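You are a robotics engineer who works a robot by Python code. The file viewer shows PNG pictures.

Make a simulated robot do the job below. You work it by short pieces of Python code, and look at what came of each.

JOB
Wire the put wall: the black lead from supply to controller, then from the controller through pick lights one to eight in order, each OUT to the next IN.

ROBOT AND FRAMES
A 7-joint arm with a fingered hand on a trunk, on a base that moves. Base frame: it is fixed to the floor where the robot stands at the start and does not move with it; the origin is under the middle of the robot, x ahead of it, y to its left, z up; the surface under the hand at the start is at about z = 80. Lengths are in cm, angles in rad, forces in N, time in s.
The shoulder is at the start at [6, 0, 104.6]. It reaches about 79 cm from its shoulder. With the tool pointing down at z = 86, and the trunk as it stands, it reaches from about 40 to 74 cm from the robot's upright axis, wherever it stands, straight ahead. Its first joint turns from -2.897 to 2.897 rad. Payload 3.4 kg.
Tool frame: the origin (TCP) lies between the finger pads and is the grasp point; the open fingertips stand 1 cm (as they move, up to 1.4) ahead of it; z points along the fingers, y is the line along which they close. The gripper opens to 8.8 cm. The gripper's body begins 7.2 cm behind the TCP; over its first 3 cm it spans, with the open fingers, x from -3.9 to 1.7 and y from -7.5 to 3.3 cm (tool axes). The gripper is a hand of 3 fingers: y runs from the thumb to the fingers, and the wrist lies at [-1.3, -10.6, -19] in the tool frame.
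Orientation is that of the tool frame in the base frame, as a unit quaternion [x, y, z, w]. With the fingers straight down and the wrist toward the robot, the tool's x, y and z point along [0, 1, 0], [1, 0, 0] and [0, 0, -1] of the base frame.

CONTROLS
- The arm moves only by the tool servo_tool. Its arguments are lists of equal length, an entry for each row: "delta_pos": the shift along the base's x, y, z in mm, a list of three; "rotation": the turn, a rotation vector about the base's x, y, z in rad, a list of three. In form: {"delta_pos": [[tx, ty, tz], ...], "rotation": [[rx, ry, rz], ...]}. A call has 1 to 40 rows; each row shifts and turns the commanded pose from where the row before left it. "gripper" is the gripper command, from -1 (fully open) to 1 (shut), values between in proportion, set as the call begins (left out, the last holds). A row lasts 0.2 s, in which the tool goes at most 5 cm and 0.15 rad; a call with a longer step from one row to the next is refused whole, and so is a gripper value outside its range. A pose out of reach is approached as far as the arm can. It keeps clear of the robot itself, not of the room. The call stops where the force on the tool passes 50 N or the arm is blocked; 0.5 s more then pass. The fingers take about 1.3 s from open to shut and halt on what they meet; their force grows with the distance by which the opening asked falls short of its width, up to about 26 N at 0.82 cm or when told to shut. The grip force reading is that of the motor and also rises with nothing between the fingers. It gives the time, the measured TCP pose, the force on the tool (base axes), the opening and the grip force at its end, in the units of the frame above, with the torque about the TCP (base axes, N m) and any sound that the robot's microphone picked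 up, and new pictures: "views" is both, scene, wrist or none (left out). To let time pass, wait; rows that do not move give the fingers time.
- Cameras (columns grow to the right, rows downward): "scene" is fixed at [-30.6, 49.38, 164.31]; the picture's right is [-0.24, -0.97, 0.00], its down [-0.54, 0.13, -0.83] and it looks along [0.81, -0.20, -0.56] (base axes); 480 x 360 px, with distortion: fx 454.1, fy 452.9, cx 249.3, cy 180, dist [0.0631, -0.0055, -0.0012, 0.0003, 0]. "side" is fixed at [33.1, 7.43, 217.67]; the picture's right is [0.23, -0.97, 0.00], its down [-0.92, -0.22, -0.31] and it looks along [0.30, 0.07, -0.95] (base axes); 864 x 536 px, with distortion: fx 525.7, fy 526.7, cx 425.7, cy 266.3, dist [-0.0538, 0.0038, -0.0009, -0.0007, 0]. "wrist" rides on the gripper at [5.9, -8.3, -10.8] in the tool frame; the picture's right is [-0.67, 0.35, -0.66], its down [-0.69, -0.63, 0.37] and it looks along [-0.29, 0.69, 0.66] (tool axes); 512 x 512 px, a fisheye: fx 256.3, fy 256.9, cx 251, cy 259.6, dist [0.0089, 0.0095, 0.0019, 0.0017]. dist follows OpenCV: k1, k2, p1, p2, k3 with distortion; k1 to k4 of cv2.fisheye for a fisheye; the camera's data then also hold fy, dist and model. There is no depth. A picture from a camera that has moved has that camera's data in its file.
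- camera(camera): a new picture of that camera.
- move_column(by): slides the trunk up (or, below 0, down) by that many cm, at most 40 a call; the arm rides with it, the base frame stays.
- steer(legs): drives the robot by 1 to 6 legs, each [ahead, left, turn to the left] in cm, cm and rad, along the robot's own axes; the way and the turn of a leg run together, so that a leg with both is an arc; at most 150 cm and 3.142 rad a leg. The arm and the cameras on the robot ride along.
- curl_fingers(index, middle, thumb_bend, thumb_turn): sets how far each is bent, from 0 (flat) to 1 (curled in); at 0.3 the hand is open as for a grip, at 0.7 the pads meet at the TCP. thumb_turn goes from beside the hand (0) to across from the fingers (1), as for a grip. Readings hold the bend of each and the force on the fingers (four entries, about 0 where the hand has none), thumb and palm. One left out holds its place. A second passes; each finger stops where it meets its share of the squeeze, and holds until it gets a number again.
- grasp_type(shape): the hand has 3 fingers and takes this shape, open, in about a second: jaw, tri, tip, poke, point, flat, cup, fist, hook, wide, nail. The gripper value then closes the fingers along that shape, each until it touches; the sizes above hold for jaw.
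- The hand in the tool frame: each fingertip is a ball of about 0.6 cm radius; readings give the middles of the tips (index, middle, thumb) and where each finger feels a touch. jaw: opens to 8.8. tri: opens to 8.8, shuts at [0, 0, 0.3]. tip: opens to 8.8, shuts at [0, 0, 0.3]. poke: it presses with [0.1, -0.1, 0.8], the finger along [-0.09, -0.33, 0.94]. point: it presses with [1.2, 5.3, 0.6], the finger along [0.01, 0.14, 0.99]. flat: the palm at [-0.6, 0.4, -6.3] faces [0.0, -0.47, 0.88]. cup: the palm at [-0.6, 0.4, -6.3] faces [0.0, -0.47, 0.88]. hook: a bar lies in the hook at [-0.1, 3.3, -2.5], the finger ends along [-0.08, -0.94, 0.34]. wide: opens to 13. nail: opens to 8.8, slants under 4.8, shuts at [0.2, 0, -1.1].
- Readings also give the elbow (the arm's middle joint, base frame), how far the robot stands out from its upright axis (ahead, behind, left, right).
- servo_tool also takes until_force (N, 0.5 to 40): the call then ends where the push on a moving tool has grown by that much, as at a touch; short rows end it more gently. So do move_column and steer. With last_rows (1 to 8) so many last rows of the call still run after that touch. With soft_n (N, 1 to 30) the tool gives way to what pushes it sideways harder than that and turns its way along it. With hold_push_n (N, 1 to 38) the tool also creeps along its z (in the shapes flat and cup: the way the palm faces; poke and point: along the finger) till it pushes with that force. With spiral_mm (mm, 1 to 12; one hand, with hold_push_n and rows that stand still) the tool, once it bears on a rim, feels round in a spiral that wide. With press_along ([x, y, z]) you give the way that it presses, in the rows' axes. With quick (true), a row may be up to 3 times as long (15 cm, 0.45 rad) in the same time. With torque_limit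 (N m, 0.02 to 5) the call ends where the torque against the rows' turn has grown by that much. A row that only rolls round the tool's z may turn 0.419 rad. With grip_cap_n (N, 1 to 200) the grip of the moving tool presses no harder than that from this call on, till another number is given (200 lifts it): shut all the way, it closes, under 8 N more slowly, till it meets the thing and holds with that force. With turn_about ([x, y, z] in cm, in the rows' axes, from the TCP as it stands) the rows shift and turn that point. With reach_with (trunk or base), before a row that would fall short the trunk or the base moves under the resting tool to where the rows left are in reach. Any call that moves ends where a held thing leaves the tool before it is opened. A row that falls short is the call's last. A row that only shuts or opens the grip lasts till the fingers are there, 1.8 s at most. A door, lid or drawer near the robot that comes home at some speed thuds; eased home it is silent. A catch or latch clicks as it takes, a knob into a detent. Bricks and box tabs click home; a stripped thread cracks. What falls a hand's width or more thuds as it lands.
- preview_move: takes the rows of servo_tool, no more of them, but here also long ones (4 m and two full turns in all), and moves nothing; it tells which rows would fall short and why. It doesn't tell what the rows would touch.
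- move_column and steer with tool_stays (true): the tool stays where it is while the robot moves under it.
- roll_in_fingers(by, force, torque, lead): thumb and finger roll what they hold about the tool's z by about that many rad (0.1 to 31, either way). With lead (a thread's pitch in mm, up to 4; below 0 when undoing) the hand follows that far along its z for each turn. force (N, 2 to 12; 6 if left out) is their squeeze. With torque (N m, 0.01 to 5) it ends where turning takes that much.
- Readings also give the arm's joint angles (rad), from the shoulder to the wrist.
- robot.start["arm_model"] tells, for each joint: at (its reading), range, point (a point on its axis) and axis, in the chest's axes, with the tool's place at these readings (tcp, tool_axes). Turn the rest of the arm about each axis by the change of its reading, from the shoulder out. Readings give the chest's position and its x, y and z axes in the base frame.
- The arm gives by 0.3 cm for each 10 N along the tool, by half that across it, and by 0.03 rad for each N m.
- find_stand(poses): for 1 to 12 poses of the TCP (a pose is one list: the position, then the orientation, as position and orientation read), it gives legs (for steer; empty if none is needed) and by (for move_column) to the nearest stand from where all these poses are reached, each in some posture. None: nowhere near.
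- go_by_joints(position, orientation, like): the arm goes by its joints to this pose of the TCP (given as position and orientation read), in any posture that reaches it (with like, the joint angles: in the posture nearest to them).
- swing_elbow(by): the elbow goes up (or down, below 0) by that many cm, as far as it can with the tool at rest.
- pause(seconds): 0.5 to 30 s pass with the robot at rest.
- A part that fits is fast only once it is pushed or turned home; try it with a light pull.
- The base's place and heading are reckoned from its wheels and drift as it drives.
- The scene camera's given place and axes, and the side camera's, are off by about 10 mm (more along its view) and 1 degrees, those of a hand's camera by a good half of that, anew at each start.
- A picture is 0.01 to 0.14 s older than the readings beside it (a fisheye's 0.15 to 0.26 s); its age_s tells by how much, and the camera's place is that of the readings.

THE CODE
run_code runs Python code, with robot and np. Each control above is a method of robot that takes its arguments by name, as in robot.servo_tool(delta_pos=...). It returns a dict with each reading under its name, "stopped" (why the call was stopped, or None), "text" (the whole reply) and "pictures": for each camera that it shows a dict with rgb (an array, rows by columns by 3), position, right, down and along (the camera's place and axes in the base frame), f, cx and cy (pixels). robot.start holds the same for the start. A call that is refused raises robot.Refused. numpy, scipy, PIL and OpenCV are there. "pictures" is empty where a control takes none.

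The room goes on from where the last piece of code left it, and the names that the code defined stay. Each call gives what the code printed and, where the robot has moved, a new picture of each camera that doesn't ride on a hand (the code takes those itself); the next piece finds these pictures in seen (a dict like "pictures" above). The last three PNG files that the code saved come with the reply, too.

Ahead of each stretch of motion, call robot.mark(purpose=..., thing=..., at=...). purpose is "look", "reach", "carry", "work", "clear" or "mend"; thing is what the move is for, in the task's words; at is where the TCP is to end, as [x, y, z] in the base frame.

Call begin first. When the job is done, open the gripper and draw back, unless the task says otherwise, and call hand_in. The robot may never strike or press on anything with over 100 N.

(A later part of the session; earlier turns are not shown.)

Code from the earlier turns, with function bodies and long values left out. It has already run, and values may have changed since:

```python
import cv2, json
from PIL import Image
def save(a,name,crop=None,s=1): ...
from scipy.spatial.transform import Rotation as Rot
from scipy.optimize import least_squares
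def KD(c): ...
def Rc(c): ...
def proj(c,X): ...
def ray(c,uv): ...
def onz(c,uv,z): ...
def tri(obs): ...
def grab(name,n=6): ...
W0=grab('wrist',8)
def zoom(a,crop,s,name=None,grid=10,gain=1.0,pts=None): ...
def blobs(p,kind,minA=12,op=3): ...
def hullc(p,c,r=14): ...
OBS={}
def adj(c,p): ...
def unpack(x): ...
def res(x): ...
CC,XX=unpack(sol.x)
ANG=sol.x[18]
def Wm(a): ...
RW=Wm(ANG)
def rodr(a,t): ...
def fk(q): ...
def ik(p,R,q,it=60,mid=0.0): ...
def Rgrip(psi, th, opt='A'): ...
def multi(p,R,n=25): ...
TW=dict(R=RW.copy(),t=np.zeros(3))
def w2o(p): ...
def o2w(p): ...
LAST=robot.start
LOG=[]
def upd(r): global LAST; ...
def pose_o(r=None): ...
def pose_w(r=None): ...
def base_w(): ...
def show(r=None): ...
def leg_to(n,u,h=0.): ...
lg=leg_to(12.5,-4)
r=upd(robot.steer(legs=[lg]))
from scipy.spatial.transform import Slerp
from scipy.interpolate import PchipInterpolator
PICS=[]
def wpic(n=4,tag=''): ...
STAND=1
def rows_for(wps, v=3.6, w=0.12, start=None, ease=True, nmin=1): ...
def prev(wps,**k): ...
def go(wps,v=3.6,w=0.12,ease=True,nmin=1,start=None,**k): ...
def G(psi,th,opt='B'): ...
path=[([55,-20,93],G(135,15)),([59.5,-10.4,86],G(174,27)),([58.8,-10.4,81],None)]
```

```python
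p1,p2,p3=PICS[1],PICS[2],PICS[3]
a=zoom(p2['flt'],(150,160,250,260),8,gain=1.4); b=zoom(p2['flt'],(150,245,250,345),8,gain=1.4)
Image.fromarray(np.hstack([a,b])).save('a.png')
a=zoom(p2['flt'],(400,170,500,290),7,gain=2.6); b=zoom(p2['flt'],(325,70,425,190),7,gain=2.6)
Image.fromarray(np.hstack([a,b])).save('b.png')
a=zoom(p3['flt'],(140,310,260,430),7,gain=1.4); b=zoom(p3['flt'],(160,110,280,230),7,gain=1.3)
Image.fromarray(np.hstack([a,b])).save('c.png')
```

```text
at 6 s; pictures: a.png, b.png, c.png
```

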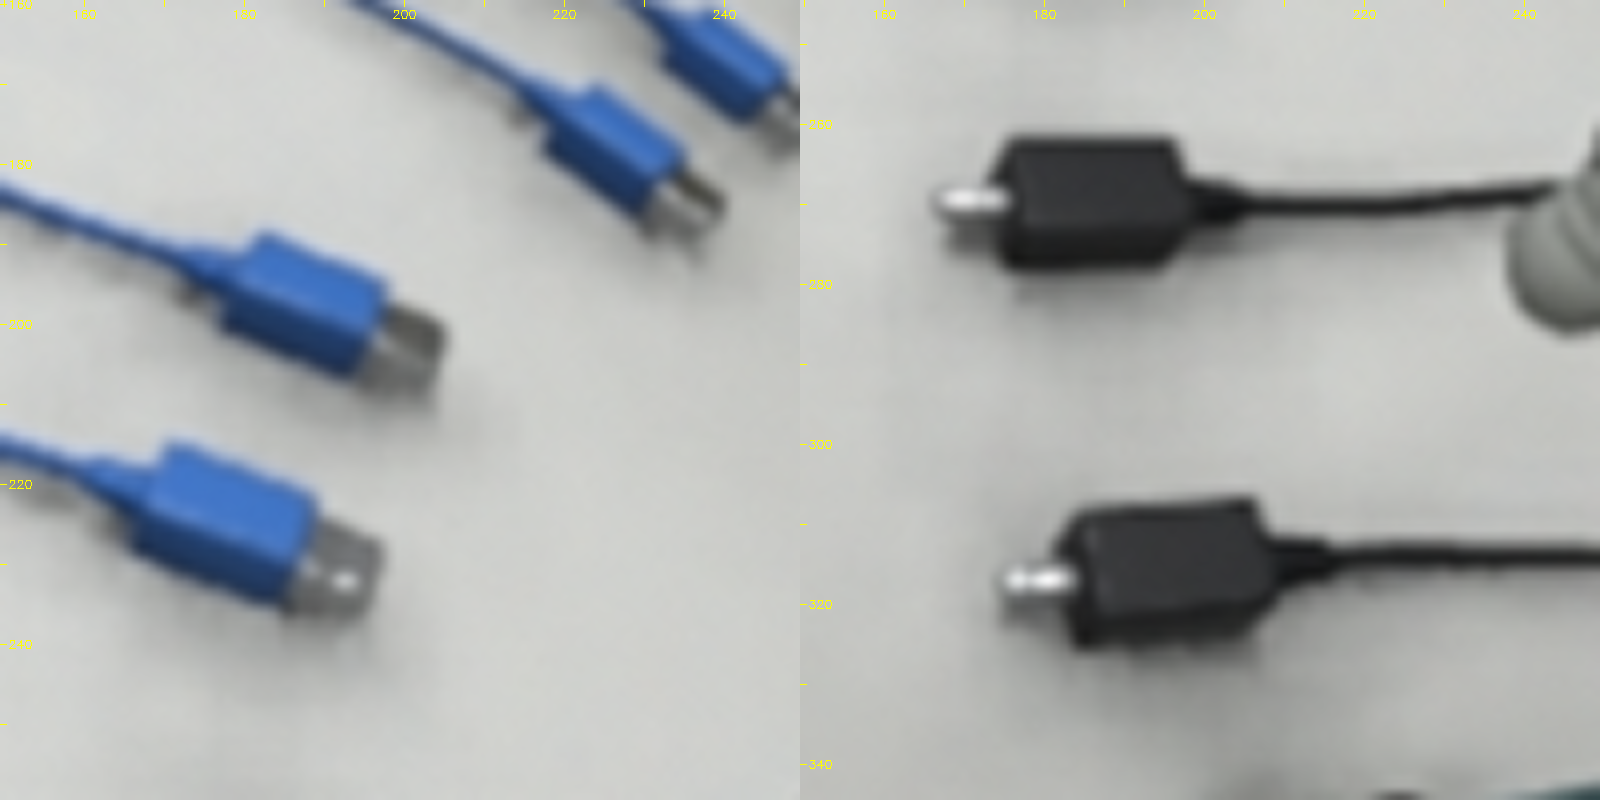

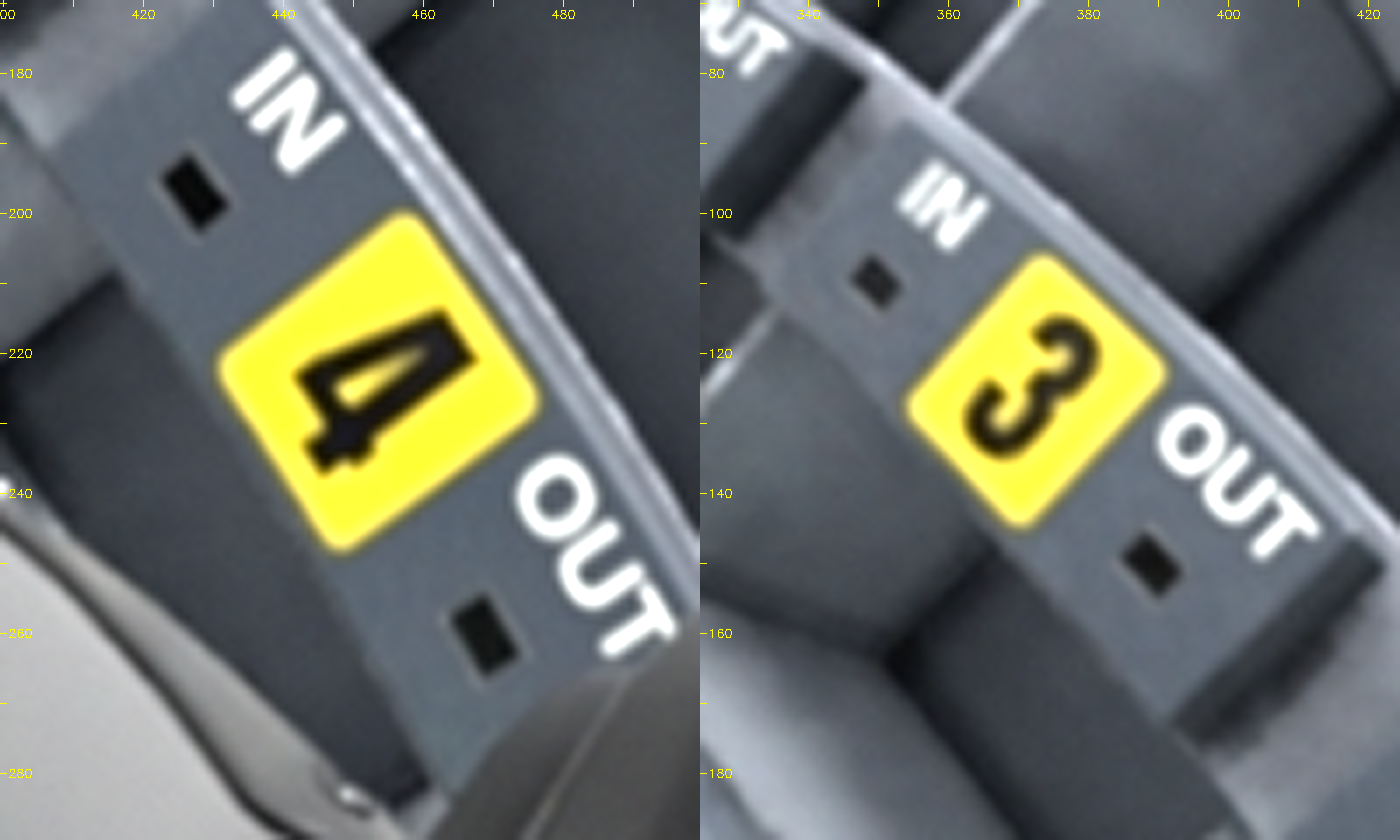

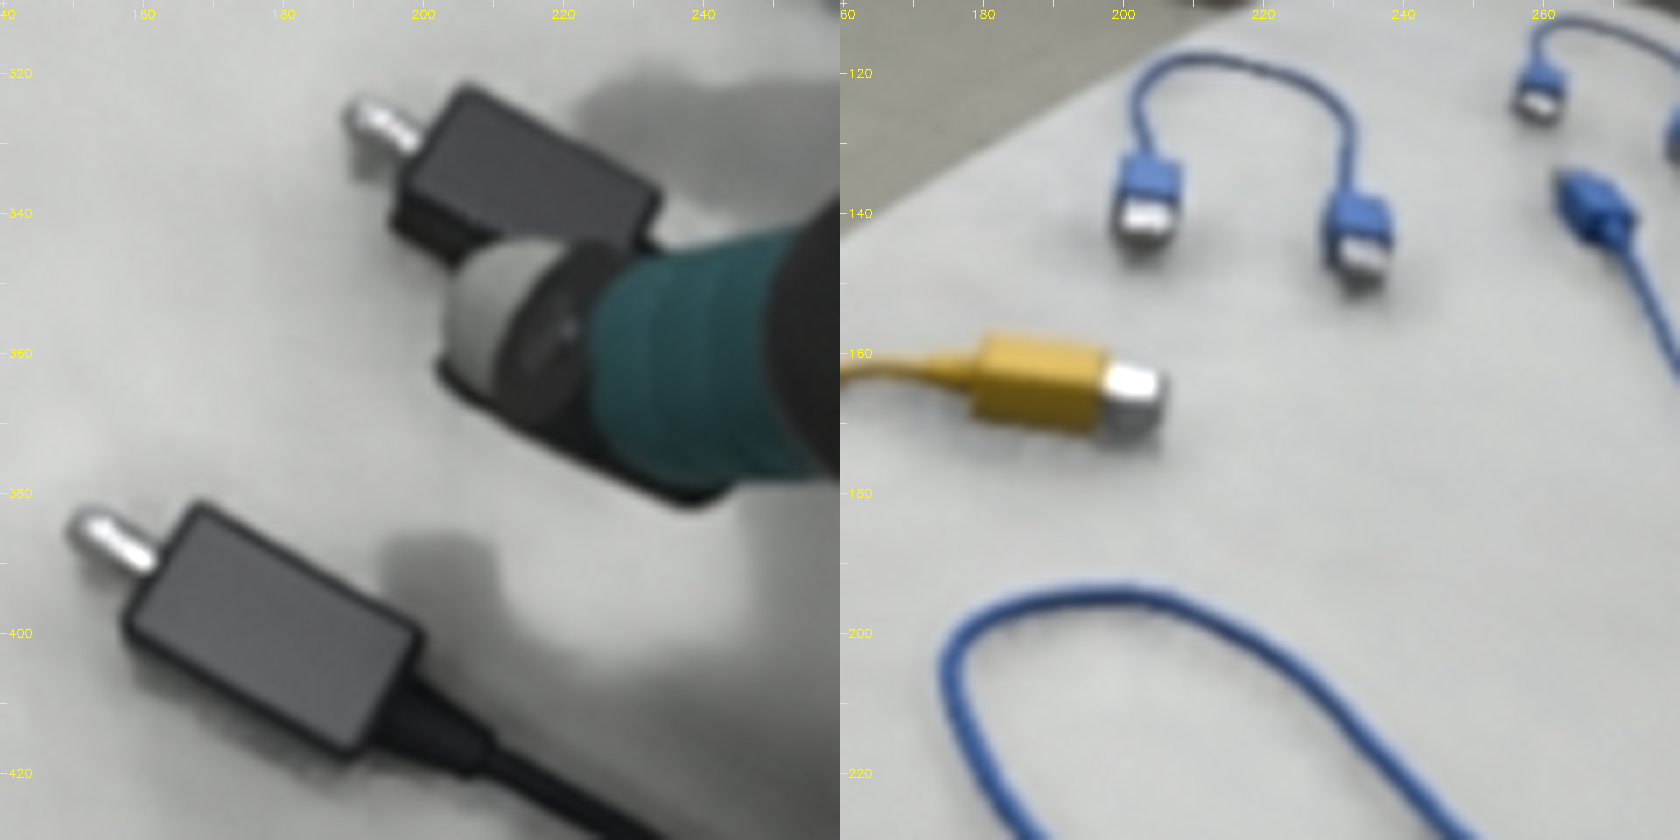

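```python
for p in PICS:
    tp,tR=p['tool']; print(tR.T@(p['position']-tp), Rot.from_matrix(tR.T@Rc(p)).as_rotvec())
NF=80.73
LAY=dict(u1=30.82,pit=16.82,zu=100.5,zl=85.62,du=4.2,dz=-0.4,pu=4.2,pz=-0.4)
def feat(name,L=None):
    L=L or LAY
    k=name[1:]
    if k in 'CS': u=L['u1']+L['pit']; z=L['zu'] if k=='C' else L['zl']
    else: k=int(k); u=L['u1']-L['pit']*((k-1)%4); z=L['zu'] if k<5 else L['zl']
    t=name[0]
    if t=='I': u+=L['du']; z+=L['dz']
    if t=='O': u-=L['du']; z+=L['dz']
    if t=='P': u+=L['pu']; z+=L['pz']
    return np.array([NF,u,z])
FEATS=[t+str(k) for k in range(1,9) for t in 'LIO']+['OC','PC','PS']
EXT=np.zeros(6)
ST={0:np.array([ANG,0,0.]),1:np.array([ANG,0,0.])}
def camw(p,ext=None,st=None,err=None):
    ext=EXT if ext is None else ext; st=ST[p['stand']] if st is None else st
    R=Rc(p); pos=p['position']+R@ext[:3]; R=R@Rot.from_rotvec(ext[3:6]).as_matrix()
    M=Wm(st[0]); pos=M.T@(pos-np.array([st[1],st[2],0])); R=M.T@R
    if err is not None: pos=pos+err[:3]; R=Rot.from_rotvec(err[3:6]).as_matrix()@R
    c={k:p[k] for k in ('f','fy','cx','cy','dist','model','flt')}
    c['position']=pos; c['right'],c['down'],c['along']=R.T; return c
def fixw(c):
    c=dict(c)
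    for k in ('position','right','down','along'): c[k]=RW.T@c[k]
    return c
CS=fixw(CC['S']); CD=fixw(CC['D'])
def rect(c,o,ex,ey,hw,hh,s=20,img=None):
    xs=(np.arange(int(2*hw*s))+.5)/s-hw; ys=(np.arange(int(2*hh*s))+.5)/s-hh
    X,Y=np.meshgrid(xs,ys); Pp=np.array(o,float)+X.reshape(-1,1)*np.array(ex,float)+Y.reshape(-1,1)*np.array(ey,float)
    uv=proj(c,Pp).reshape(X.shape+(2,)).astype(np.float32)
    im=(c['flt'] if img is None else img).astype(np.float32)
    return cv2.remap(im,uv[...,0],uv[...,1],cv2.INTER_CUBIC),X,Y,uv
def u8(a,g=1): return np.clip(a*g,0,255).astype(np.uint8)
ims=[]
for c in [camw(p) for p in PICS[1:]]+[CS]:
    ims.append(u8(rect(c,[NF,14,93],[0,-1,0],[0,0,-1],42,12,14)[0],1.8))
Image.fromarray(np.vstack(ims)).save('a.png')
```

```text
[  5.91   -8.28  -10.733] [-0.73   0.815  2.282]
[  5.992  -8.239 -10.63 ] [-0.727  0.816  2.284]
[  5.935  -8.246 -10.684] [-0.724  0.816  2.284]
[  5.889  -8.29  -10.824] [-0.725  0.82   2.283]
at 6 s; pictures: a.png
```

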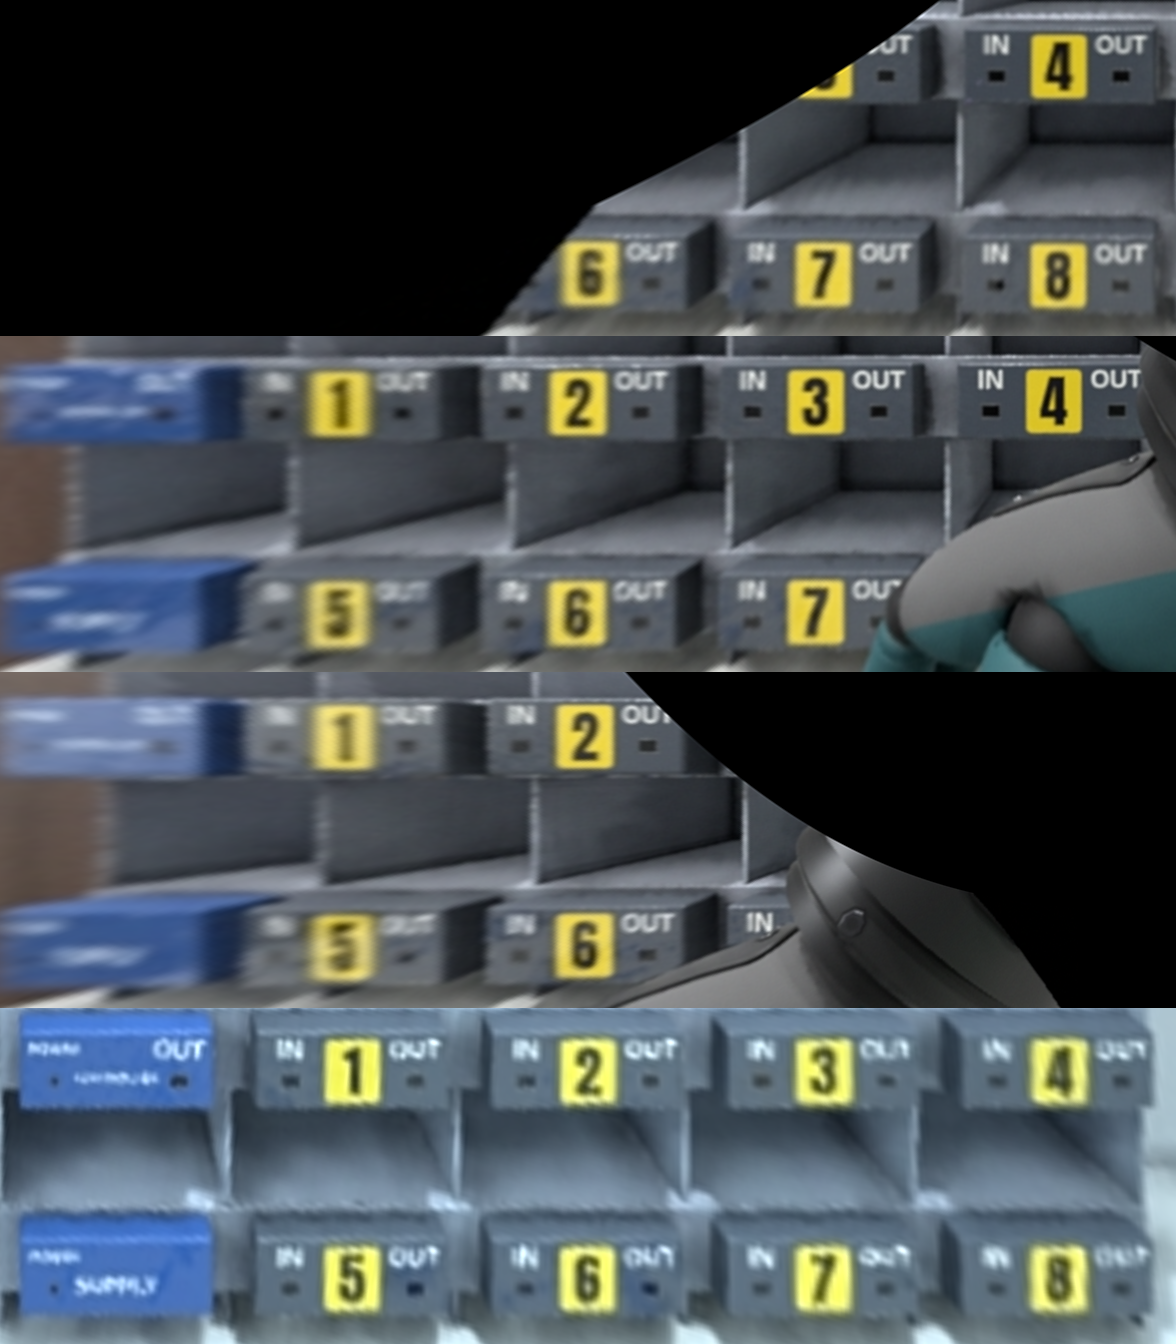

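```python
LAY.update(du=4.45,dz=-0.6,pu=4.45,pz=-0.6,ln=0.1)
_feat=feat
def feat(name,L=None):
    L=L or LAY; X=_feat(name,L)
    if name[0]=='L': X[0]-=L['ln']
    return X
EY=np.array([0,-1,0.]); EZ=np.array([0,0,-1.])
def inview(c,X,m=4):
    uv=proj(c,X); d=(np.atleast_2d(X)-c['position']); a=(d@c['along'])/np.linalg.norm(d,axis=1)
    h,w=c['flt'].shape[:2]
    ok=(uv[:,0]>m)&(uv[:,0]<w-m)&(uv[:,1]>m)&(uv[:,1]<h-m)&(a>0.2)
    if c['model']=='fisheye': ok&=np.hypot(uv[:,0]-c['cx'],uv[:,1]-c['cy'])<296
    return ok
def det_label(c,name):
    X0=feat(name); s=16
    im,X,Y,uv=rect(c,X0,EY,EZ,5,5,s)
    v=((im[...,0]+im[...,1])/2-im[...,2]); 
    if np.percentile(v,95)<20: return None
    m=(v>0.5*(np.percentile(v,95)+np.percentile(v,35))).astype(np.uint8)
    m2=cv2.morphologyEx(m,cv2.MORPH_CLOSE,np.ones((9,9),np.uint8)); n,l,st,ce=cv2.connectedComponentsWithStats(m2)
    i=1+np.argmax(st[1:,4]); h=cv2.convexHull(cv2.findNonZero(((l==i)&(m>0)).astype(np.uint8))); M=cv2.moments(h)
    A=M['m00']/s/s
    if A<1: return None
    x=(M['m10']/M['m00']+.5)/s-5; y=(M['m01']/M['m00']+.5)/s-5
    Xc=X0+x*EY+y*EZ
    if not inview(c,np.array([Xc+a*2*EY+b*2.3*EZ for a in(-1,1) for b in(-1,1)]),1).all(): return None
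    return Xc,A,(st[i,2]/s,st[i,3]/s)
def det_sock(c,name,off=np.zeros(3),srch=0.5):
    X0=feat(name)+off; s=20
    if not inview(c,X0,6)[0]: return None
    im,X,Y,uv=rect(c,X0,EY,EZ,1.7,1.3,s); g=im.mean(2) if name[0]!='P' and name!='OC' else im[...,2]
    hw,hh=(0.62,0.42) if name[0]!='P' else (0.3,0.3)
    b=cv2.blur(g,(int(2*hw*s)|1,int(2*hh*s)|1)); b2=np.where((abs(X)<=srch)&(abs(Y)<=srch),b,1e9)
    j,i=np.unravel_index(np.argmin(b2),b2.shape); x,y=X[j,i],Y[j,i]
    for it in range(3):
        win=(abs(X-x)<hw+.25)&(abs(Y-y)<hh+.25); ring=(abs(X-x)<hw+.55)&(abs(Y-y)<hh+.45)&~win
        bg=np.median(g[ring]); lo=np.percentile(g[win],10); con=(bg-lo)/bg
        w=np.clip((bg-g)/(max(bg-lo,1e-3))*2.5-.5,0,1)*win
        if w.sum()<5: return None
        x=(w*X).sum()/w.sum(); y=(w*Y).sum()/w.sum()
    rough=np.percentile(abs(g[ring]-bg),85)/bg
    return X0+x*EY+y*EZ,con,rough,w.sum()/s/s
def detect(c,verbose=False,skip=()):
    out={}; offs={}
    for k in range(1,9):
        nm='L%d'%k
        if nm in skip or not inview(c,feat(nm))[0]: continue
        d=det_label(c,nm)
        if d is None: continue
        if verbose: print(nm,(d[0]-feat(nm)).round(2),round(d[1],1),d[2])
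        if 16.2<d[1]<20.5: out[nm]=proj(c,d[0])[0]; offs[str(k)]=d[0]-feat(nm)
    for nm in FEATS:
        if nm[0]=='L' or nm in skip: continue
        if nm[1] in offs: off=offs[nm[1]]
        elif offs: off=offs[min(offs,key=lambda k:np.linalg.norm(feat('L'+k)-feat(nm)))]
        else: off=np.zeros(3)
        X=feat(nm); d_=X-c['position']; D=np.linalg.norm(d_)
        if c['f']/D*abs(d_[0])/D<2.4: continue
        d=det_sock(c,nm,off)
        if d is None: continue
        ok=d[1]>0.12 and d[2]<0.45*d[1] and np.abs(d[0]-X-off).max()<.5 and (0.6<d[3]<1.7 if nm[0]!='P' else .12<d[3]<.8)
        if verbose: print('  ',nm,(d[0]-X).round(2),np.round(d[1:],2),ok)
        if ok: out[nm]=proj(c,d[0])[0]
    return out
for p in PICS:
    print(p['tag']); p['obs']=detect(camw(p),True)
OS=detect(CS,True); OD={k:np.array(OBS[k]['D']) for k in OBS if k[0]=='L'}
```

```text
start
L4 [ 0.   -0.   -0.19] 17.6 (np.float64(4.0), np.float64(4.625))
L7 [ 0.    0.01 -0.18] 17.7 (np.float64(4.0625), np.float64(4.625))
L8 [ 0.    0.03 -0.22] 18.1 (np.float64(4.0625), np.float64(4.6875))
   I4 [ 0.    0.03 -0.3 ] [0.76 0.02 0.98] True
   O4 [ 0.    0.02 -0.29] [0.72 0.02 0.98] True
   O6 [ 0.    0.03 -0.31] [0.4  0.04 1.09] True
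   I7 [ 0.    0.09 -0.3 ] [0.4  0.03 1.07] True
   O7 [ 0.    0.08 -0.32] [0.37 0.02 1.14] True
   I8 [ 0.    0.07 -0.37] [0.41 0.04 1.2 ] True
   O8 [ 0.    0.04 -0.39] [0.38 0.02 1.17] True
stand1
L4 [ 0.   -0.03 -0.23] 17.1 (np.float64(3.9375), np.float64(4.5625))
L7 [ 0.   -0.07 -0.19] 17.5 (np.float64(4.0), np.float64(4.625))
L8 [ 0.    0.   -0.25] 17.7 (np.float64(4.0), np.float64(4.625))
   O3 [ 0.   -0.02 -0.33] [0.66 0.02 0.86] True
   I4 [ 0.    0.   -0.34] [0.87 0.03 0.83] True
   O4 [ 0.    0.01 -0.36] [0.86 0.02 0.86] True
   O6 [ 0.   -0.09 -0.26] [0.35 0.04 1.11] True
   I7 [ 0.    0.09 -0.34] [0.39 0.07 1.11] True
   O7 [ 0.    0.05 -0.38] [0.39 0.01 1.02] True
   I8 [ 0.   -0.02 -0.41] [0.52 0.04 0.91] True
   O8 [ 0.    0.02 -0.45] [0.41 0.02 0.92] True
way1
L1 [ 0.    0.74 -0.35] 19.0 (np.float64(4.375), np.float64(4.6875))
L2 [ 0.    0.61 -0.27] 18.0 (np.float64(4.125), np.float64(4.625))
L3 [ 0.    0.48 -0.22] 17.4 (np.float64(4.0), np.float64(4.5625))
L4 [ 0.    0.35 -0.15] 17.2 (np.float64(3.9375), np.float64(4.5625))
L5 [ 0.    0.84 -0.46] 20.8 (np.float64(4.5625), np.float64(4.9375))
L6 [ 0.    0.65 -0.37] 18.8 (np.float64(4.1875), np.float64(4.75))
L7 [ 0.    0.5  -0.31] 17.6 (np.float64(4.0), np.float64(4.625))
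   O1 [ 0.    0.89 -0.43] [0.56 0.04 1.03] True
   I2 [ 0.    0.82 -0.41] [0.54 0.02 1.11] True
   O2 [ 0.    0.7  -0.37] [0.57 0.01 0.97] True
   I3 [ 0.    0.62 -0.32] [0.65 0.03 0.92] True
   O3 [ 0.    0.49 -0.3 ] [0.78 0.03 0.87] True
   I4 [ 0.    0.41 -0.27] [0.9  0.02 0.87] True
   O4 [ 0.    0.32 -0.24] [0.79 0.02 0.89] True
   I6 [ 0.    0.79 -0.62] [0.36 0.09 1.15] True
   O6 [ 0.    0.76 -0.51] [0.35 0.04 1.12] True
   I7 [ 0.    0.7  -0.53] [0.4  0.09 1.08] True
   O7 [ 0.   -0.59 -0.44] [0.46 0.4  1.09] False
   I8 [ 0.   -0.61 -0.39] [0.82 0.46 1.04] False
   O8 [ 0.   -0.38 -1.16] [0.08 0.06 0.91] False
hover k1
L1 [ 0.    0.38 -0.19] 19.4 (np.float64(4.5), np.float64(4.625))
L2 [ 0.    0.06 -0.13] 17.7 (np.float64(4.125), np.float64(4.5))
L5 [ 0.    0.48 -0.21] 21.3 (np.float64(4.875), np.float64(4.875))
L6 [ 0.    0.09 -0.12] 18.4 (np.float64(4.1875), np.float64(4.625))
   I2 [ 0.    0.35 -0.24] [0.38 0.06 1.19] True
   O2 [ 0.    0.17 -0.19] [0.51 0.02 0.93] True
   I6 [ 0.    0.41 -0.31] [0.28 0.03 1.24] True
   O6 [ 0.    0.23 -0.23] [0.42 0.04 1.  ] True
   I7 [ 0.    0.56 -0.55] [0.61 0.33 0.62] False
   O7 [ 0.   -1.08  0.71] [0.33 0.1  1.1 ] False
   I8 [ 0.   -1.2   0.85] [0.99 0.1  0.6 ] False
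L1 [0.   0.01 0.01] 17.4 (np.float64(4.0), np.float64(4.625))
L2 [0.   0.01 0.02] 18.3 (np.float64(4.125), np.float64(4.75))
L3 [ 0.    0.   -0.01] 18.9 (np.float64(4.25), np.float64(4.8125))
L4 [0.   0.03 0.03] 19.1 (np.float64(4.3125), np.float64(4.8125))
L5 [0.   0.04 0.09] 18.6 (np.float64(4.1875), np.float64(4.8125))
L6 [0.   0.06 0.09] 18.5 (np.float64(4.125), np.float64(4.8125))
L7 [0.   0.05 0.06] 18.3 (np.float64(4.1875), np.float64(4.75))
L8 [0.   0.08 0.07] 19.6 (np.float64(4.3125), np.float64(4.9375))
   I1 [ 0.   -0.04 -0.13] [0.45 0.03 1.04] True
   O1 [ 0.   -0.05 -0.14] [0.37 0.01 1.01] True
   I2 [ 0.   -0.07 -0.12] [0.38 0.03 1.05] True
   O2 [ 0.   -0.02 -0.13] [0.37 0.02 0.97] True
   I3 [ 0.   -0.06 -0.12] [0.37 0.02 1.14] True
   O3 [ 0.   -0.06 -0.14] [0.34 0.01 1.  ] True
   I5 [ 0.    0.01 -0.08] [0.37 0.02 1.06] True
   O5 [ 0.   -0.   -0.08] [0.54 0.07 1.06] True
   I6 [ 0.   0.  -0.1] [0.37 0.04 1.05] True
   O6 [ 0.    0.03 -0.08] [0.48 0.08 0.97] True
   OC [ 0.    0.02 -0.14] [0.51 0.04 1.11] True
   PC [ 0.    0.01 -0.14] [0.28 0.02 0.55] True
   PS [ 0.    0.03 -0.12] [0.27 0.03 0.54] True
at 6 s; pictures: none, as the robot has not moved
```

```python
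from scipy.ndimage import map_coordinates
from scipy.spatial import ConvexHull
SG=np.array([[a,b,c] for a in(-1,1) for b in(-1,1) for c in(-1,1)],float)
EDG=[(i,j) for i in range(8) for j in range(i+1,8) if np.abs(SG[i]-SG[j]).sum()==2]
def ypr(psi,pit=0,rol=0): return Rot.from_euler('ZYX',[psi,-pit,rol]).as_matrix()  # pit>0: nose up
def isplug(col,kind):
    r,g,b=col[...,0],col[...,1],col[...,2]
    if kind=='blue': return (b>1.5*r+4)&(b>1.22*g)
    if kind=='yellow': return (r>1.6*b+5)&(g>1.3*b)
    return (col.max(-1)<112)&(col.max(-1)-col.min(-1)<16)
def sil_samples(c,pos,R,dim,step=.16):
    cl=R.T@(c['position']-pos); h=np.array(dim)/2; out=[]
    for i,j in EDG:
        ax=int(np.argmax(np.abs(SG[i]-SG[j]))); o=[a for a in range(3) if a!=ax]
        vis=[SG[i][a]*cl[a]>h[a] for a in o]
        if vis[0]==vis[1]: continue
        n=max(2,int((dim[ax]-.4)/step))
        for t in np.linspace(-1+.4/dim[ax],1-.4/dim[ax],n):
            s=SG[i].copy(); s[ax]=t; e=np.zeros(3); e[ax]=1; out.append((s,e))
    return np.array([o[0] for o in out]),np.array([o[1] for o in out])
def find_edges(c,pos,R,dim,kind,rng_=4,mask=None):
    S,E=sil_samples(c,pos,R,dim); h=np.array(dim)/2
    X=pos+(S*h)@R.T; uv=proj(c,X); t=proj(c,X+.05*E@R.T)-uv; t/=np.linalg.norm(t,axis=1,keepdims=True)
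    nr=np.c_[t[:,1],-t[:,0]]; cen=proj(c,pos)[0]; nr*=np.sign(((uv-cen)*nr).sum(1))[:,None]
    ds=np.arange(-rng_-2.5,rng_+2.51,.25); Q=uv[:,None]+nr[:,None]*ds[None,:,None]
    col=np.stack([map_coordinates(c['flt'][...,k],[Q[...,1],Q[...,0]],order=1,mode='nearest') for k in range(3)],-1)
    pl_=isplug(col,kind); keep=[]; pts=[]
    for i in range(len(S)):
        g=np.zeros(len(ds)); g[3:-3]=np.linalg.norm(col[i,6:]-col[i,:-6],axis=1)
        ok=np.zeros(len(ds),bool); ok[10:-10]=pl_[i,3:-17]&~pl_[i,19:-1]
        g2=g*ok*np.exp(-(ds/(1.5*rng_))**2)
        j=int(np.argmax(g2))
        if g2[j]<8: continue
        a,b=col[i,j-7],col[i,j+7]; f=(col[i,j-7:j+8]-a)@(b-a)/max(1,(b-a)@(b-a))
        k=np.where((f[:-1]<.5)&(f[1:]>=.5))[0]
        if not len(k): continue
        k=k[0]; d=ds[j-7+k]+.25*(.5-f[k])/(f[k+1]-f[k]); q=uv[i]+nr[i]*d
        if mask is not None and mask(q): continue
        # skip where cord or nose leave the box
        if abs(S[i][0])==1 and abs(S[i][1])<.55 and kind is not None and (S[i][0]<0): continue
        keep.append(i); pts.append(q)
    return S[keep],np.array(pts).reshape(-1,2),nr[keep]
def edge_res(c,pos,R,dim,ed):
    S,q,nr=ed
    if not len(S): return np.zeros(0)
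    return ((proj(c,pos+(S*np.array(dim)/2)@R.T)-q)*nr).sum(1)
def draw(c,items,crop,s,gain=1.4,pts=(),marks=()):
    b=zoom(c['flt'],crop,s,gain=gain); f=lambda uv:tuple(np.round(((np.array(uv)-crop[:2]+.5)*s-.5)*8).astype(int).tolist())
    for pos,R,dim in items:
        V=pos+(SG*np.array(dim)/2)@R.T; uv=proj(c,V)
        for i,j in EDG: cv2.line(b,f(uv[i]),f(uv[j]),(255,60,60),1,cv2.LINE_AA,3)
    for q in pts: cv2.circle(b,f(q),12,(0,255,0),-1,cv2.LINE_AA,3)
    for q,r in marks: cv2.circle(b,f(q),int(8*r*s),(255,0,255),1,cv2.LINE_AA,3)
    return b
def cropat(c,X,h):
    u,v=proj(c,X)[0]; H,W=c['flt'].shape[:2]; x=int(np.clip(u-h,0,W-2*h)); y=int(np.clip(v-h,0,H-2*h)); return np.array((x,y,x+2*h,y+2*h))
def tipmarks(p,c,tips):
    tp,tR=p['tool']; st=ST[p['stand']]; M=Wm(st[0]); out=[]
    for t in tips:
        X=M.T@(tp+tR@np.array(t)-np.array([st[1],st[2],0])); out.append((proj(c,X)[0],c['f']*.6/np.linalg.norm(X-c['position'])))
    return out
DIM={'black':np.array([2.6,1.6,1.2]),'blue':np.array([2.6,1.6,1.2])}
ims=[]
for p in PICS[2:4]:
    c=camw(p); ims.append(draw(c,[(XX[k]@RW+[0,0,.2],ypr(np.radians(174)),DIM['black']) for k in('k1','k2')],np.array((130,245,290,425)),5,marks=tipmarks(p,c,LAST['fingertips'])))
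Image.fromarray(np.hstack(ims)).save('a.png')
```

```text
at 6 s; pictures: a.png
```

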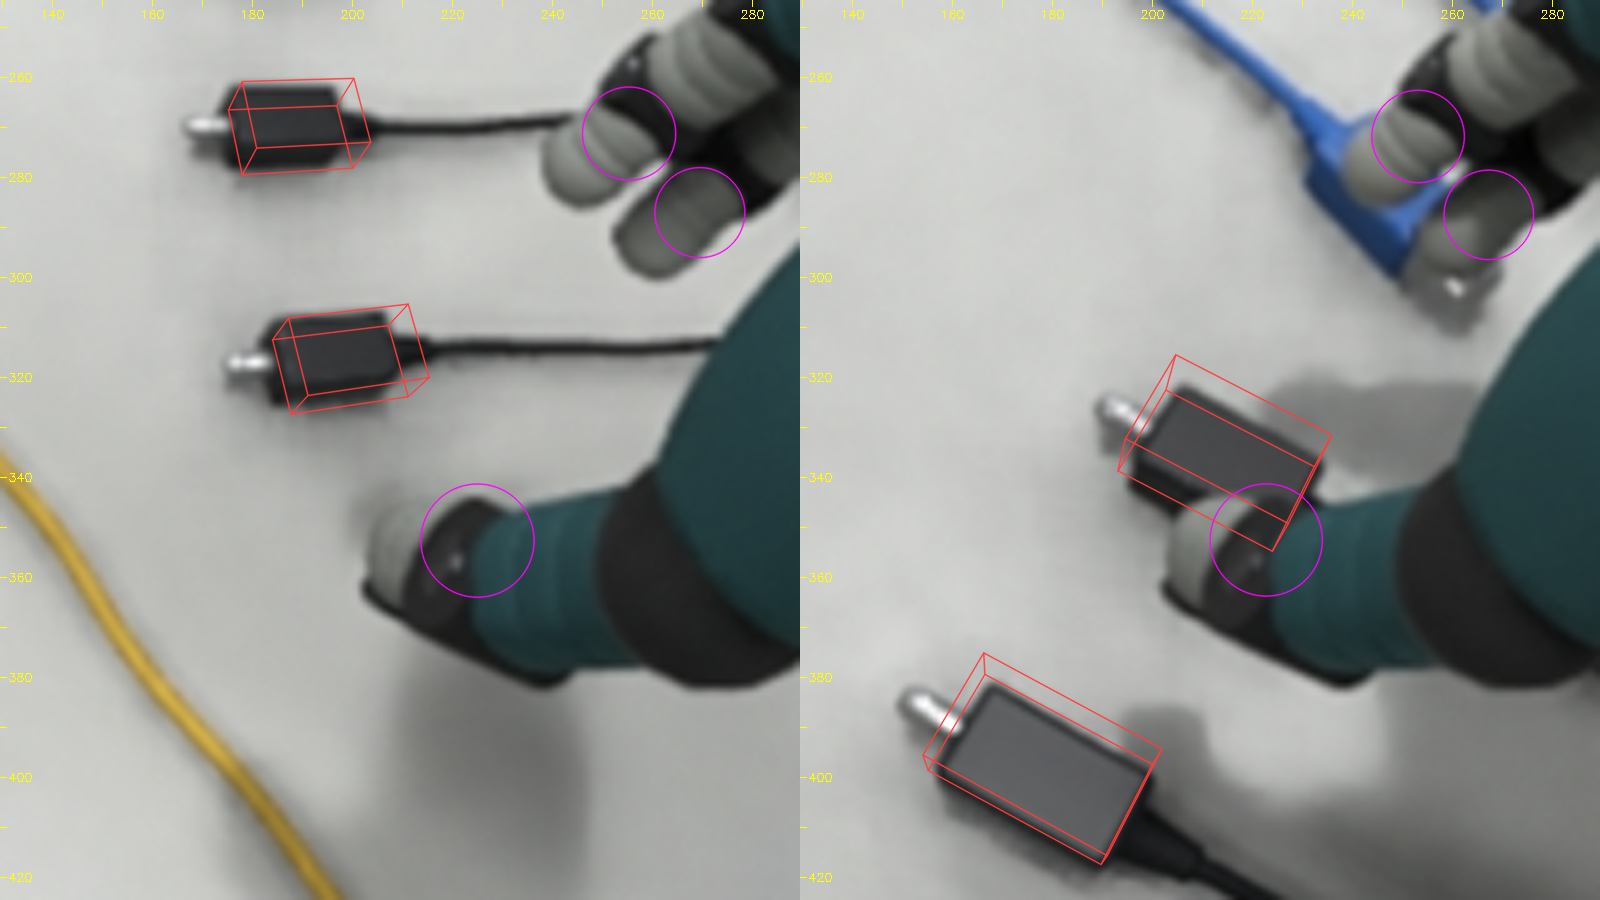

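```python
PTC=np.array([5.91,-8.27,-10.77]); RTC=Rot.from_rotvec(np.mean([Rot.from_matrix(p['tool'][1].T@Rc(p)).as_rotvec() for p in PICS],0)).as_matrix()
def camt(p=None,ext=None):
    ext=EXT if ext is None else ext; p=p or PICS[-1]
    c={k:p[k] for k in ('f','fy','cx','cy','dist','model','flt')}
    c['position']=PTC+RTC@ext[:3]; c['right'],c['down'],c['along']=(RTC@Rot.from_rotvec(ext[3:]).as_matrix()).T; return c
TIPOBS=[(np.array([0.55,2.79,0.31]),(245.7,278.2)),(np.array([-0.94,2.75,0.37]),(260.7,292.2)),(np.array([-0.04,-2.99,0.3]),(213.5,355))]
LK=['pit','zu','zl','du','dz','pu','pz','ln']
PL={'k1':[58.6,-10.3,np.radians(174)],'k2':[57.9,-15.6,np.radians(174)],'c1':[62.4,.2,np.radians(-29)],'c2':[59.7,-4.3,np.radians(-29)],'b1':[75,7.9,np.radians(-57)],'b2':[70.6,4.8,np.radians(-57)]}
KIND=lambda k:{'k':'black','y':'yellow'}.get(k[0],'blue')
ZT=79.8
DIM={'black':np.array([2.35,1.5,1.1]),'blue':np.array([2.35,1.5,1.1])}
for p in PICS: p['err']=np.zeros(6); p['ed']={}
ES=np.zeros(6); ED=np.zeros(6)
def BA(pics,use_plugs=True,verbose=True):
    global EXT,ZT,ES,ED
    sts=sorted({p['stand'] for p in pics}); pks=sorted({k for p in pics for k in p['ed']}) if use_plugs else []
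    x0=np.r_[EXT,[LAY[k] for k in LK],ZT,DIM['black'],DIM['blue'],ES,ED,np.concatenate([ST[s] for s in sts]),np.concatenate([p['err'] for p in pics]),np.array([PL[k] for k in pks]).ravel()]
    def un(x):
        L=dict(LAY); L.update(zip(LK,x[6:14])); i=33
        S={s:x[i+3*j:i+3*j+3] for j,s in enumerate(sts)}; i+=3*len(sts)
        E=x[i:i+6*len(pics)].reshape(-1,6); i+=6*len(pics)
        return x[:6],L,x[14],{'black':x[15:18],'blue':x[18:21]},x[21:27],x[27:33],S,E,dict(zip(pks,x[i:].reshape(-1,3)))
    def f(x):
        ext,L,zt,D,es,ed,S,E,Q=un(x); r=[ext[:3]/.4,ext[3:]/.007,E[:,:3].ravel()/.07,E[:,3:].ravel()/.0025,es[:3],ed[:3],es[3:]/.01,ed[3:]/.01,[(L['ln']-.05)/.1,(zt-79.9)/.5],(D['black']-[2.35,1.5,1.1])/.2,(D['blue']-[2.35,1.5,1.1])/.2]
        FX={k:feat(k,L) for k in FEATS}
        ct=camt(pics[0],ext)
        r.append((proj(ct,[t for t,_ in TIPOBS])-np.array([o for _,o in TIPOBS])).ravel()/2)
        for s in sts: r.append((S[s]-ST[s])/[.05,5,5])
        for c,o in ((adj(CS,es),OS),(adj(CD,ed),OD)): r.append((proj(c,[FX[k] for k in o])-np.array(list(o.values()))).ravel()/.25)
        for p,e in zip(pics,E):
            c=camw(p,ext,S[p['stand']],e); o=p['obs']
            if o: r.append((proj(c,[FX[k] for k in o])-np.array(list(o.values()))).ravel()/.25)
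            for k,ed_ in (p['ed'].items() if use_plugs else ()):
                d=D['black' if k[0]=='k' else 'blue']; r.append(edge_res(c,np.array([Q[k][0],Q[k][1],zt+d[2]/2]),ypr(Q[k][2]),d,ed_)/.7)
        return np.concatenate(r)
    s=least_squares(f,x0,loss='soft_l1',f_scale=1.5,x_scale='jac',max_nfev=25)
    EXT,L,ZT,D,ES,ED,S,E,Q=un(s.x); LAY.update(L); DIM.update(D); DIM['yellow']=DIM['blue']; ST.update(S); PL.update(Q)
    for p,e in zip(pics,E): p['err']=e
    sd=np.sqrt(np.diag(np.linalg.pinv(s.jac.T@s.jac)))
    if verbose:
        print('cost',round(s.cost,1),len(s.fun),'EXT',EXT,'sd',sd[:6]); print({k:round(float(v),3) for k,v in LAY.items()},'ZT',ZT,sd[14],DIM); print(S); print(E)
BA(PICS,False)
def cw(p): return camw(p,err=p.get('err'))
def ppose(k): return np.array([PL[k][0],PL[k][1],ZT+DIM[KIND(k)][2]/2]),ypr(PL[k][2]),DIM[KIND(k)]
use={1:['k1','k2','c1','c2'],2:['k1','k2','c1','c2','b1','b2'],3:['k1','k2']}
for it in range(3):
    for i,ks in use.items():
        p=PICS[i]; p['ed']={k:find_edges(cw(p),*ppose(k),KIND(k),4 if it==0 else 2) for k in ks}
    BA(PICS,verbose=it==2)
print({k:(v[:2].round(2),np.degrees(v[2]).round(1)) for k,v in PL.items()})
ims=[]
for i,k in ((2,'k1'),(2,'k2'),(3,'k1'),(3,'k2'),(2,'c1'),(2,'c2'),(2,'b2'),(1,'c2')):
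    p=PICS[i]; c=cw(p); ims.append(draw(c,[ppose(k)],cropat(c,ppose(k)[0],32),6,pts=p['ed'][k][1]))
Image.fromarray(np.vstack([np.hstack(ims[:4]),np.hstack(ims[4:])])).save('a.png')
```

```text
cost 18.6 208 EXT [ 0.433 -0.243 -0.032  0.005  0.004  0.   ] sd [0.075 0.102 0.166 0.003 0.003 0.003]
{'u1': 30.82, 'pit': 16.889, 'zu': 100.907, 'zl': 86.011, 'du': 4.47, 'dz': -0.689, 'pu': 4.46, 'pz': -0.711, 'ln': -0.02} ZT 79.9 0.5000000000007359 {'black': array([2.35, 1.5 , 1.1 ]), 'blue': array([2.35, 1.5 , 1.1 ]), 'yellow': array([2.35, 1.5 , 1.1 ])}
{0: array([0.201, 0.229, 0.66 ]), 1: array([0.206, 0.175, 0.535])}
[[-0.    -0.    -0.02   0.002  0.001  0.   ]
 [-0.012  0.048  0.013  0.001 -0.001  0.006]
 [ 0.071 -0.072 -0.01   0.    -0.001 -0.002]
 [-0.052  0.016  0.01  -0.001 -0.002 -0.001]]
cost 93.0 623 EXT [ 0.42  -0.249  0.021  0.004  0.005  0.001] sd [0.073 0.094 0.133 0.003 0.003 0.003]
{'u1': 30.82, 'pit': 16.88, 'zu': 100.892, 'zl': 86.01, 'du': 4.466, 'dz': -0.689, 'pu': 4.455, 'pz': -0.71, 'ln': -0.021} ZT 79.80024065436547 0.2026519494978016 {'black': array([2.472, 1.511, 1.367]), 'blue': array([2.536, 1.509, 1.209]), 'yellow': array([2.536, 1.509, 1.209])}
{0: array([0.199, 0.271, 0.677]), 1: array([0.205, 0.188, 0.58 ])}
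[[-0.    -0.    -0.024  0.002  0.001 -0.   ]
 [-0.006  0.041  0.003  0.001 -0.001  0.008]
 [ 0.06  -0.076 -0.006 -0.    -0.001 -0.002]
 [-0.052  0.024  0.022 -0.001 -0.001 -0.002]]
{'k1': (array([ 59.02, -10.59]), np.float64(169.4)), 'k2': (array([ 58.27, -15.9 ]), np.float64(171.3)), 'c1': (array([62.72,  0.47]), np.float64(-30.0)), 'c2': (array([59.92, -4.19]), np.float64(-30.1)), 'b1': (array([75.39,  8.44]), np.float64(-56.2)), 'b2': (array([71.03,  5.15]), np.float64(-50.5))}
at 6 s; pictures: a.png
```

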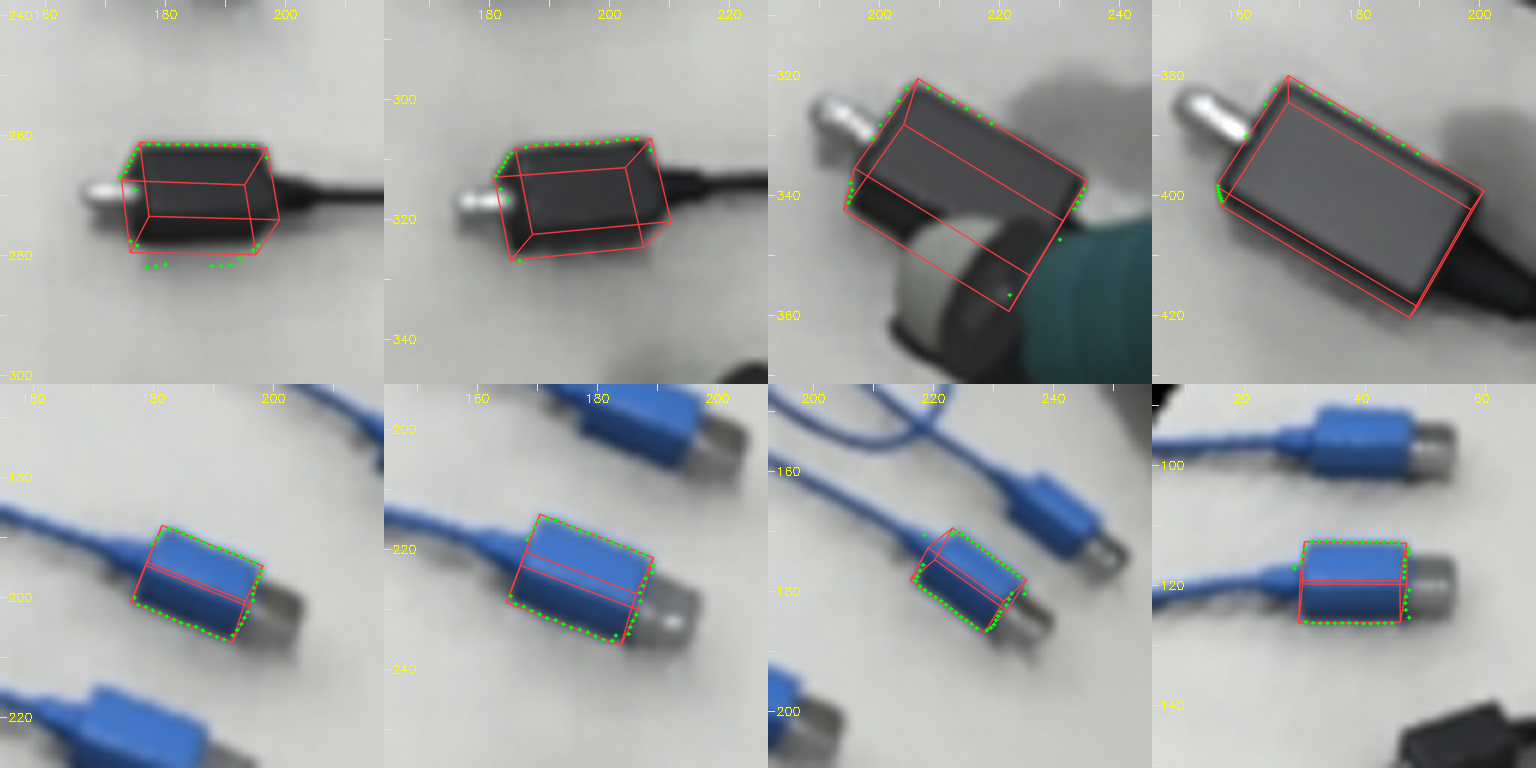

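```python
import inspect
def find_edges(c,pos,R,dim,kind,rng_=4,mask=None):
    S,E=sil_samples(c,pos,R,dim); h=np.array(dim)/2
    X=pos+(S*h)@R.T; uv=proj(c,X); t=proj(c,X+.05*E@R.T)-uv; t/=np.linalg.norm(t,axis=1,keepdims=True)
    nr=np.c_[t[:,1],-t[:,0]]; cen=proj(c,pos)[0]; nr*=np.sign(((uv-cen)*nr).sum(1))[:,None]
    ds=np.arange(-rng_-2.5,rng_+2.51,.25); Q=uv[:,None]+nr[:,None]*ds[None,:,None]
    col=np.stack([map_coordinates(c['flt'][...,k],[Q[...,1],Q[...,0]],order=1,mode='nearest') for k in range(3)],-1)
    pl_=isplug(col,kind); keep=[]; pts=[]
    for i in range(len(S)):
        g=np.zeros(len(ds)); g[3:-3]=np.linalg.norm(col[i,6:]-col[i,:-6],axis=1)
        ok=np.zeros(len(ds),bool)
        if kind=='black': ok[10:-10]=pl_[i,3:-17]&(col[i,19:-1].max(-1)>col[i,3:-17].max(-1)*1.2+18)
        else: ok[10:-10]=pl_[i,3:-17]&~pl_[i,19:-1]
        g2=g*ok*np.exp(-(ds/(1.5*rng_))**2)
        j=int(np.argmax(g2))
        if g2[j]<8: continue
        a,b=col[i,j-7],col[i,j+7]; f=(col[i,j-7:j+8]-a)@(b-a)/max(1,(b-a)@(b-a))
        k=np.where((f[:-1]<.5)&(f[1:]>=.5))[0]
        if not len(k): continue
        k=k[0]; d=ds[j-7+k]+.25*(.5-f[k])/(f[k+1]-f[k]); q=uv[i]+nr[i]*d
        if mask is not None and mask(q): continue
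        if abs(S[i][1])<.55 and (S[i][0]==-1 or (S[i][0]==1 and kind=='black')): continue
        keep.append(i); pts.append(q)
    return S[keep],np.array(pts).reshape(-1,2),nr[keep]
# hand silhouette mask (tool-fixed circles): finger balls and thumb
def handmask(p,tips):
    ct=camt(p); cs=[]
    for j,t in enumerate(tips):
        t=np.array(t,float); dirv=np.array([0,.5,-.86]) if j<2 else np.array([0,-.6,-.8])
        for s,r in ((0,.62),(.5,.7),(1,.8),(1.6,.9),(2.3,1.),(3,1.1)):
            X=t+dirv*s; cs.append((proj(ct,X)[0],ct['f']*r/np.linalg.norm(X-ct['position'])+2))
    C=np.array([a for a,b in cs]); Rr=np.array([b for a,b in cs])
    return lambda q:bool((np.linalg.norm(C-q,axis=1)<Rr).any())
for p in PICS[:2]: p['tips']=robot.start['fingertips']
for p in PICS[2:]: p['tips']=LAST['fingertips']
LK=['zu','dz','pz','ln']
LAY.update(pit=17.0,du=4.5,pu=4.5)
_feat0=_feat
def feat(name,L=None):
    L=dict(L or LAY); L['zl']=L['zu']-15.0; X=_feat0(name,L)
    if name[0]=='L': X[0]-=L['ln']
    return X
LK=['zu','dz','pz','ln','x1','x2','x3','x4']; LAY.update(x1=0,x2=0,x3=0,x4=0)
for it in range(3):
    for i,ks in use.items():
        p=PICS[i]; p['ed']={k:find_edges(cw(p),*ppose(k),KIND(k),3 if it==0 else 2,handmask(p,p['tips'])) for k in ks}
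    BA(PICS,verbose=it==2)
print({k:(v[:2].round(2),np.degrees(v[2]).round(1)) for k,v in PL.items()})
ims=[]
for i,k in ((2,'k1'),(2,'k2'),(3,'k1'),(3,'k2'),(2,'c1'),(2,'c2'),(2,'b2'),(1,'k1')):
    p=PICS[i]; c=cw(p); ims.append(draw(c,[ppose(k)],cropat(c,ppose(k)[0],32),6,pts=p['ed'][k][1]))
Image.fromarray(np.vstack([np.hstack(ims[:4]),np.hstack(ims[4:])])).save('a.png')
```

```text
code15:40: RuntimeWarning: invalid value encountered in sqrt
  sd=np.sqrt(np.diag(np.linalg.pinv(s.jac.T@s.jac)))
cost 65.8 670 EXT [ 0.442 -0.2    0.079  0.005  0.004  0.   ] sd [0.069 0.091 0.129 0.003 0.003 0.003]
{'u1': 30.82, 'pit': 17.0, 'zu': 100.806, 'zl': 86.01, 'du': 4.5, 'dz': -0.693, 'pu': 4.5, 'pz': -0.714, 'ln': -0.023, 'x1': -532784.233, 'x2': 52340.348, 'x3': -293961.597, 'x4': -342470.414} ZT 79.77671785835513 0.17594904544515524 {'black': array([2.467, 1.483, 1.243]), 'blue': array([2.535, 1.506, 1.209]), 'yellow': array([2.535, 1.506, 1.209])}
{0: array([0.201, 0.588, 1.063]), 1: array([0.207, 0.369, 0.869])}
[[ 0.    -0.    -0.017  0.002  0.001  0.   ]
 [-0.009  0.041  0.04   0.001 -0.     0.007]
 [ 0.053 -0.084 -0.016 -0.    -0.001 -0.001]
 [-0.042  0.028 -0.012 -0.001 -0.002 -0.003]]
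{'k1': (array([ 58.82, -10.89]), np.float64(172.0)), 'k2': (array([ 58.05, -16.24]), np.float64(172.1)), 'c1': (array([62.45,  0.04]), np.float64(-29.5)), 'c2': (array([59.65, -4.61]), np.float64(-30.1)), 'b1': (array([75.09,  8.  ]), np.float64(-55.9)), 'b2': (array([70.75,  4.7 ]), np.float64(-50.1))}
at 6 s; pictures: a.png
```

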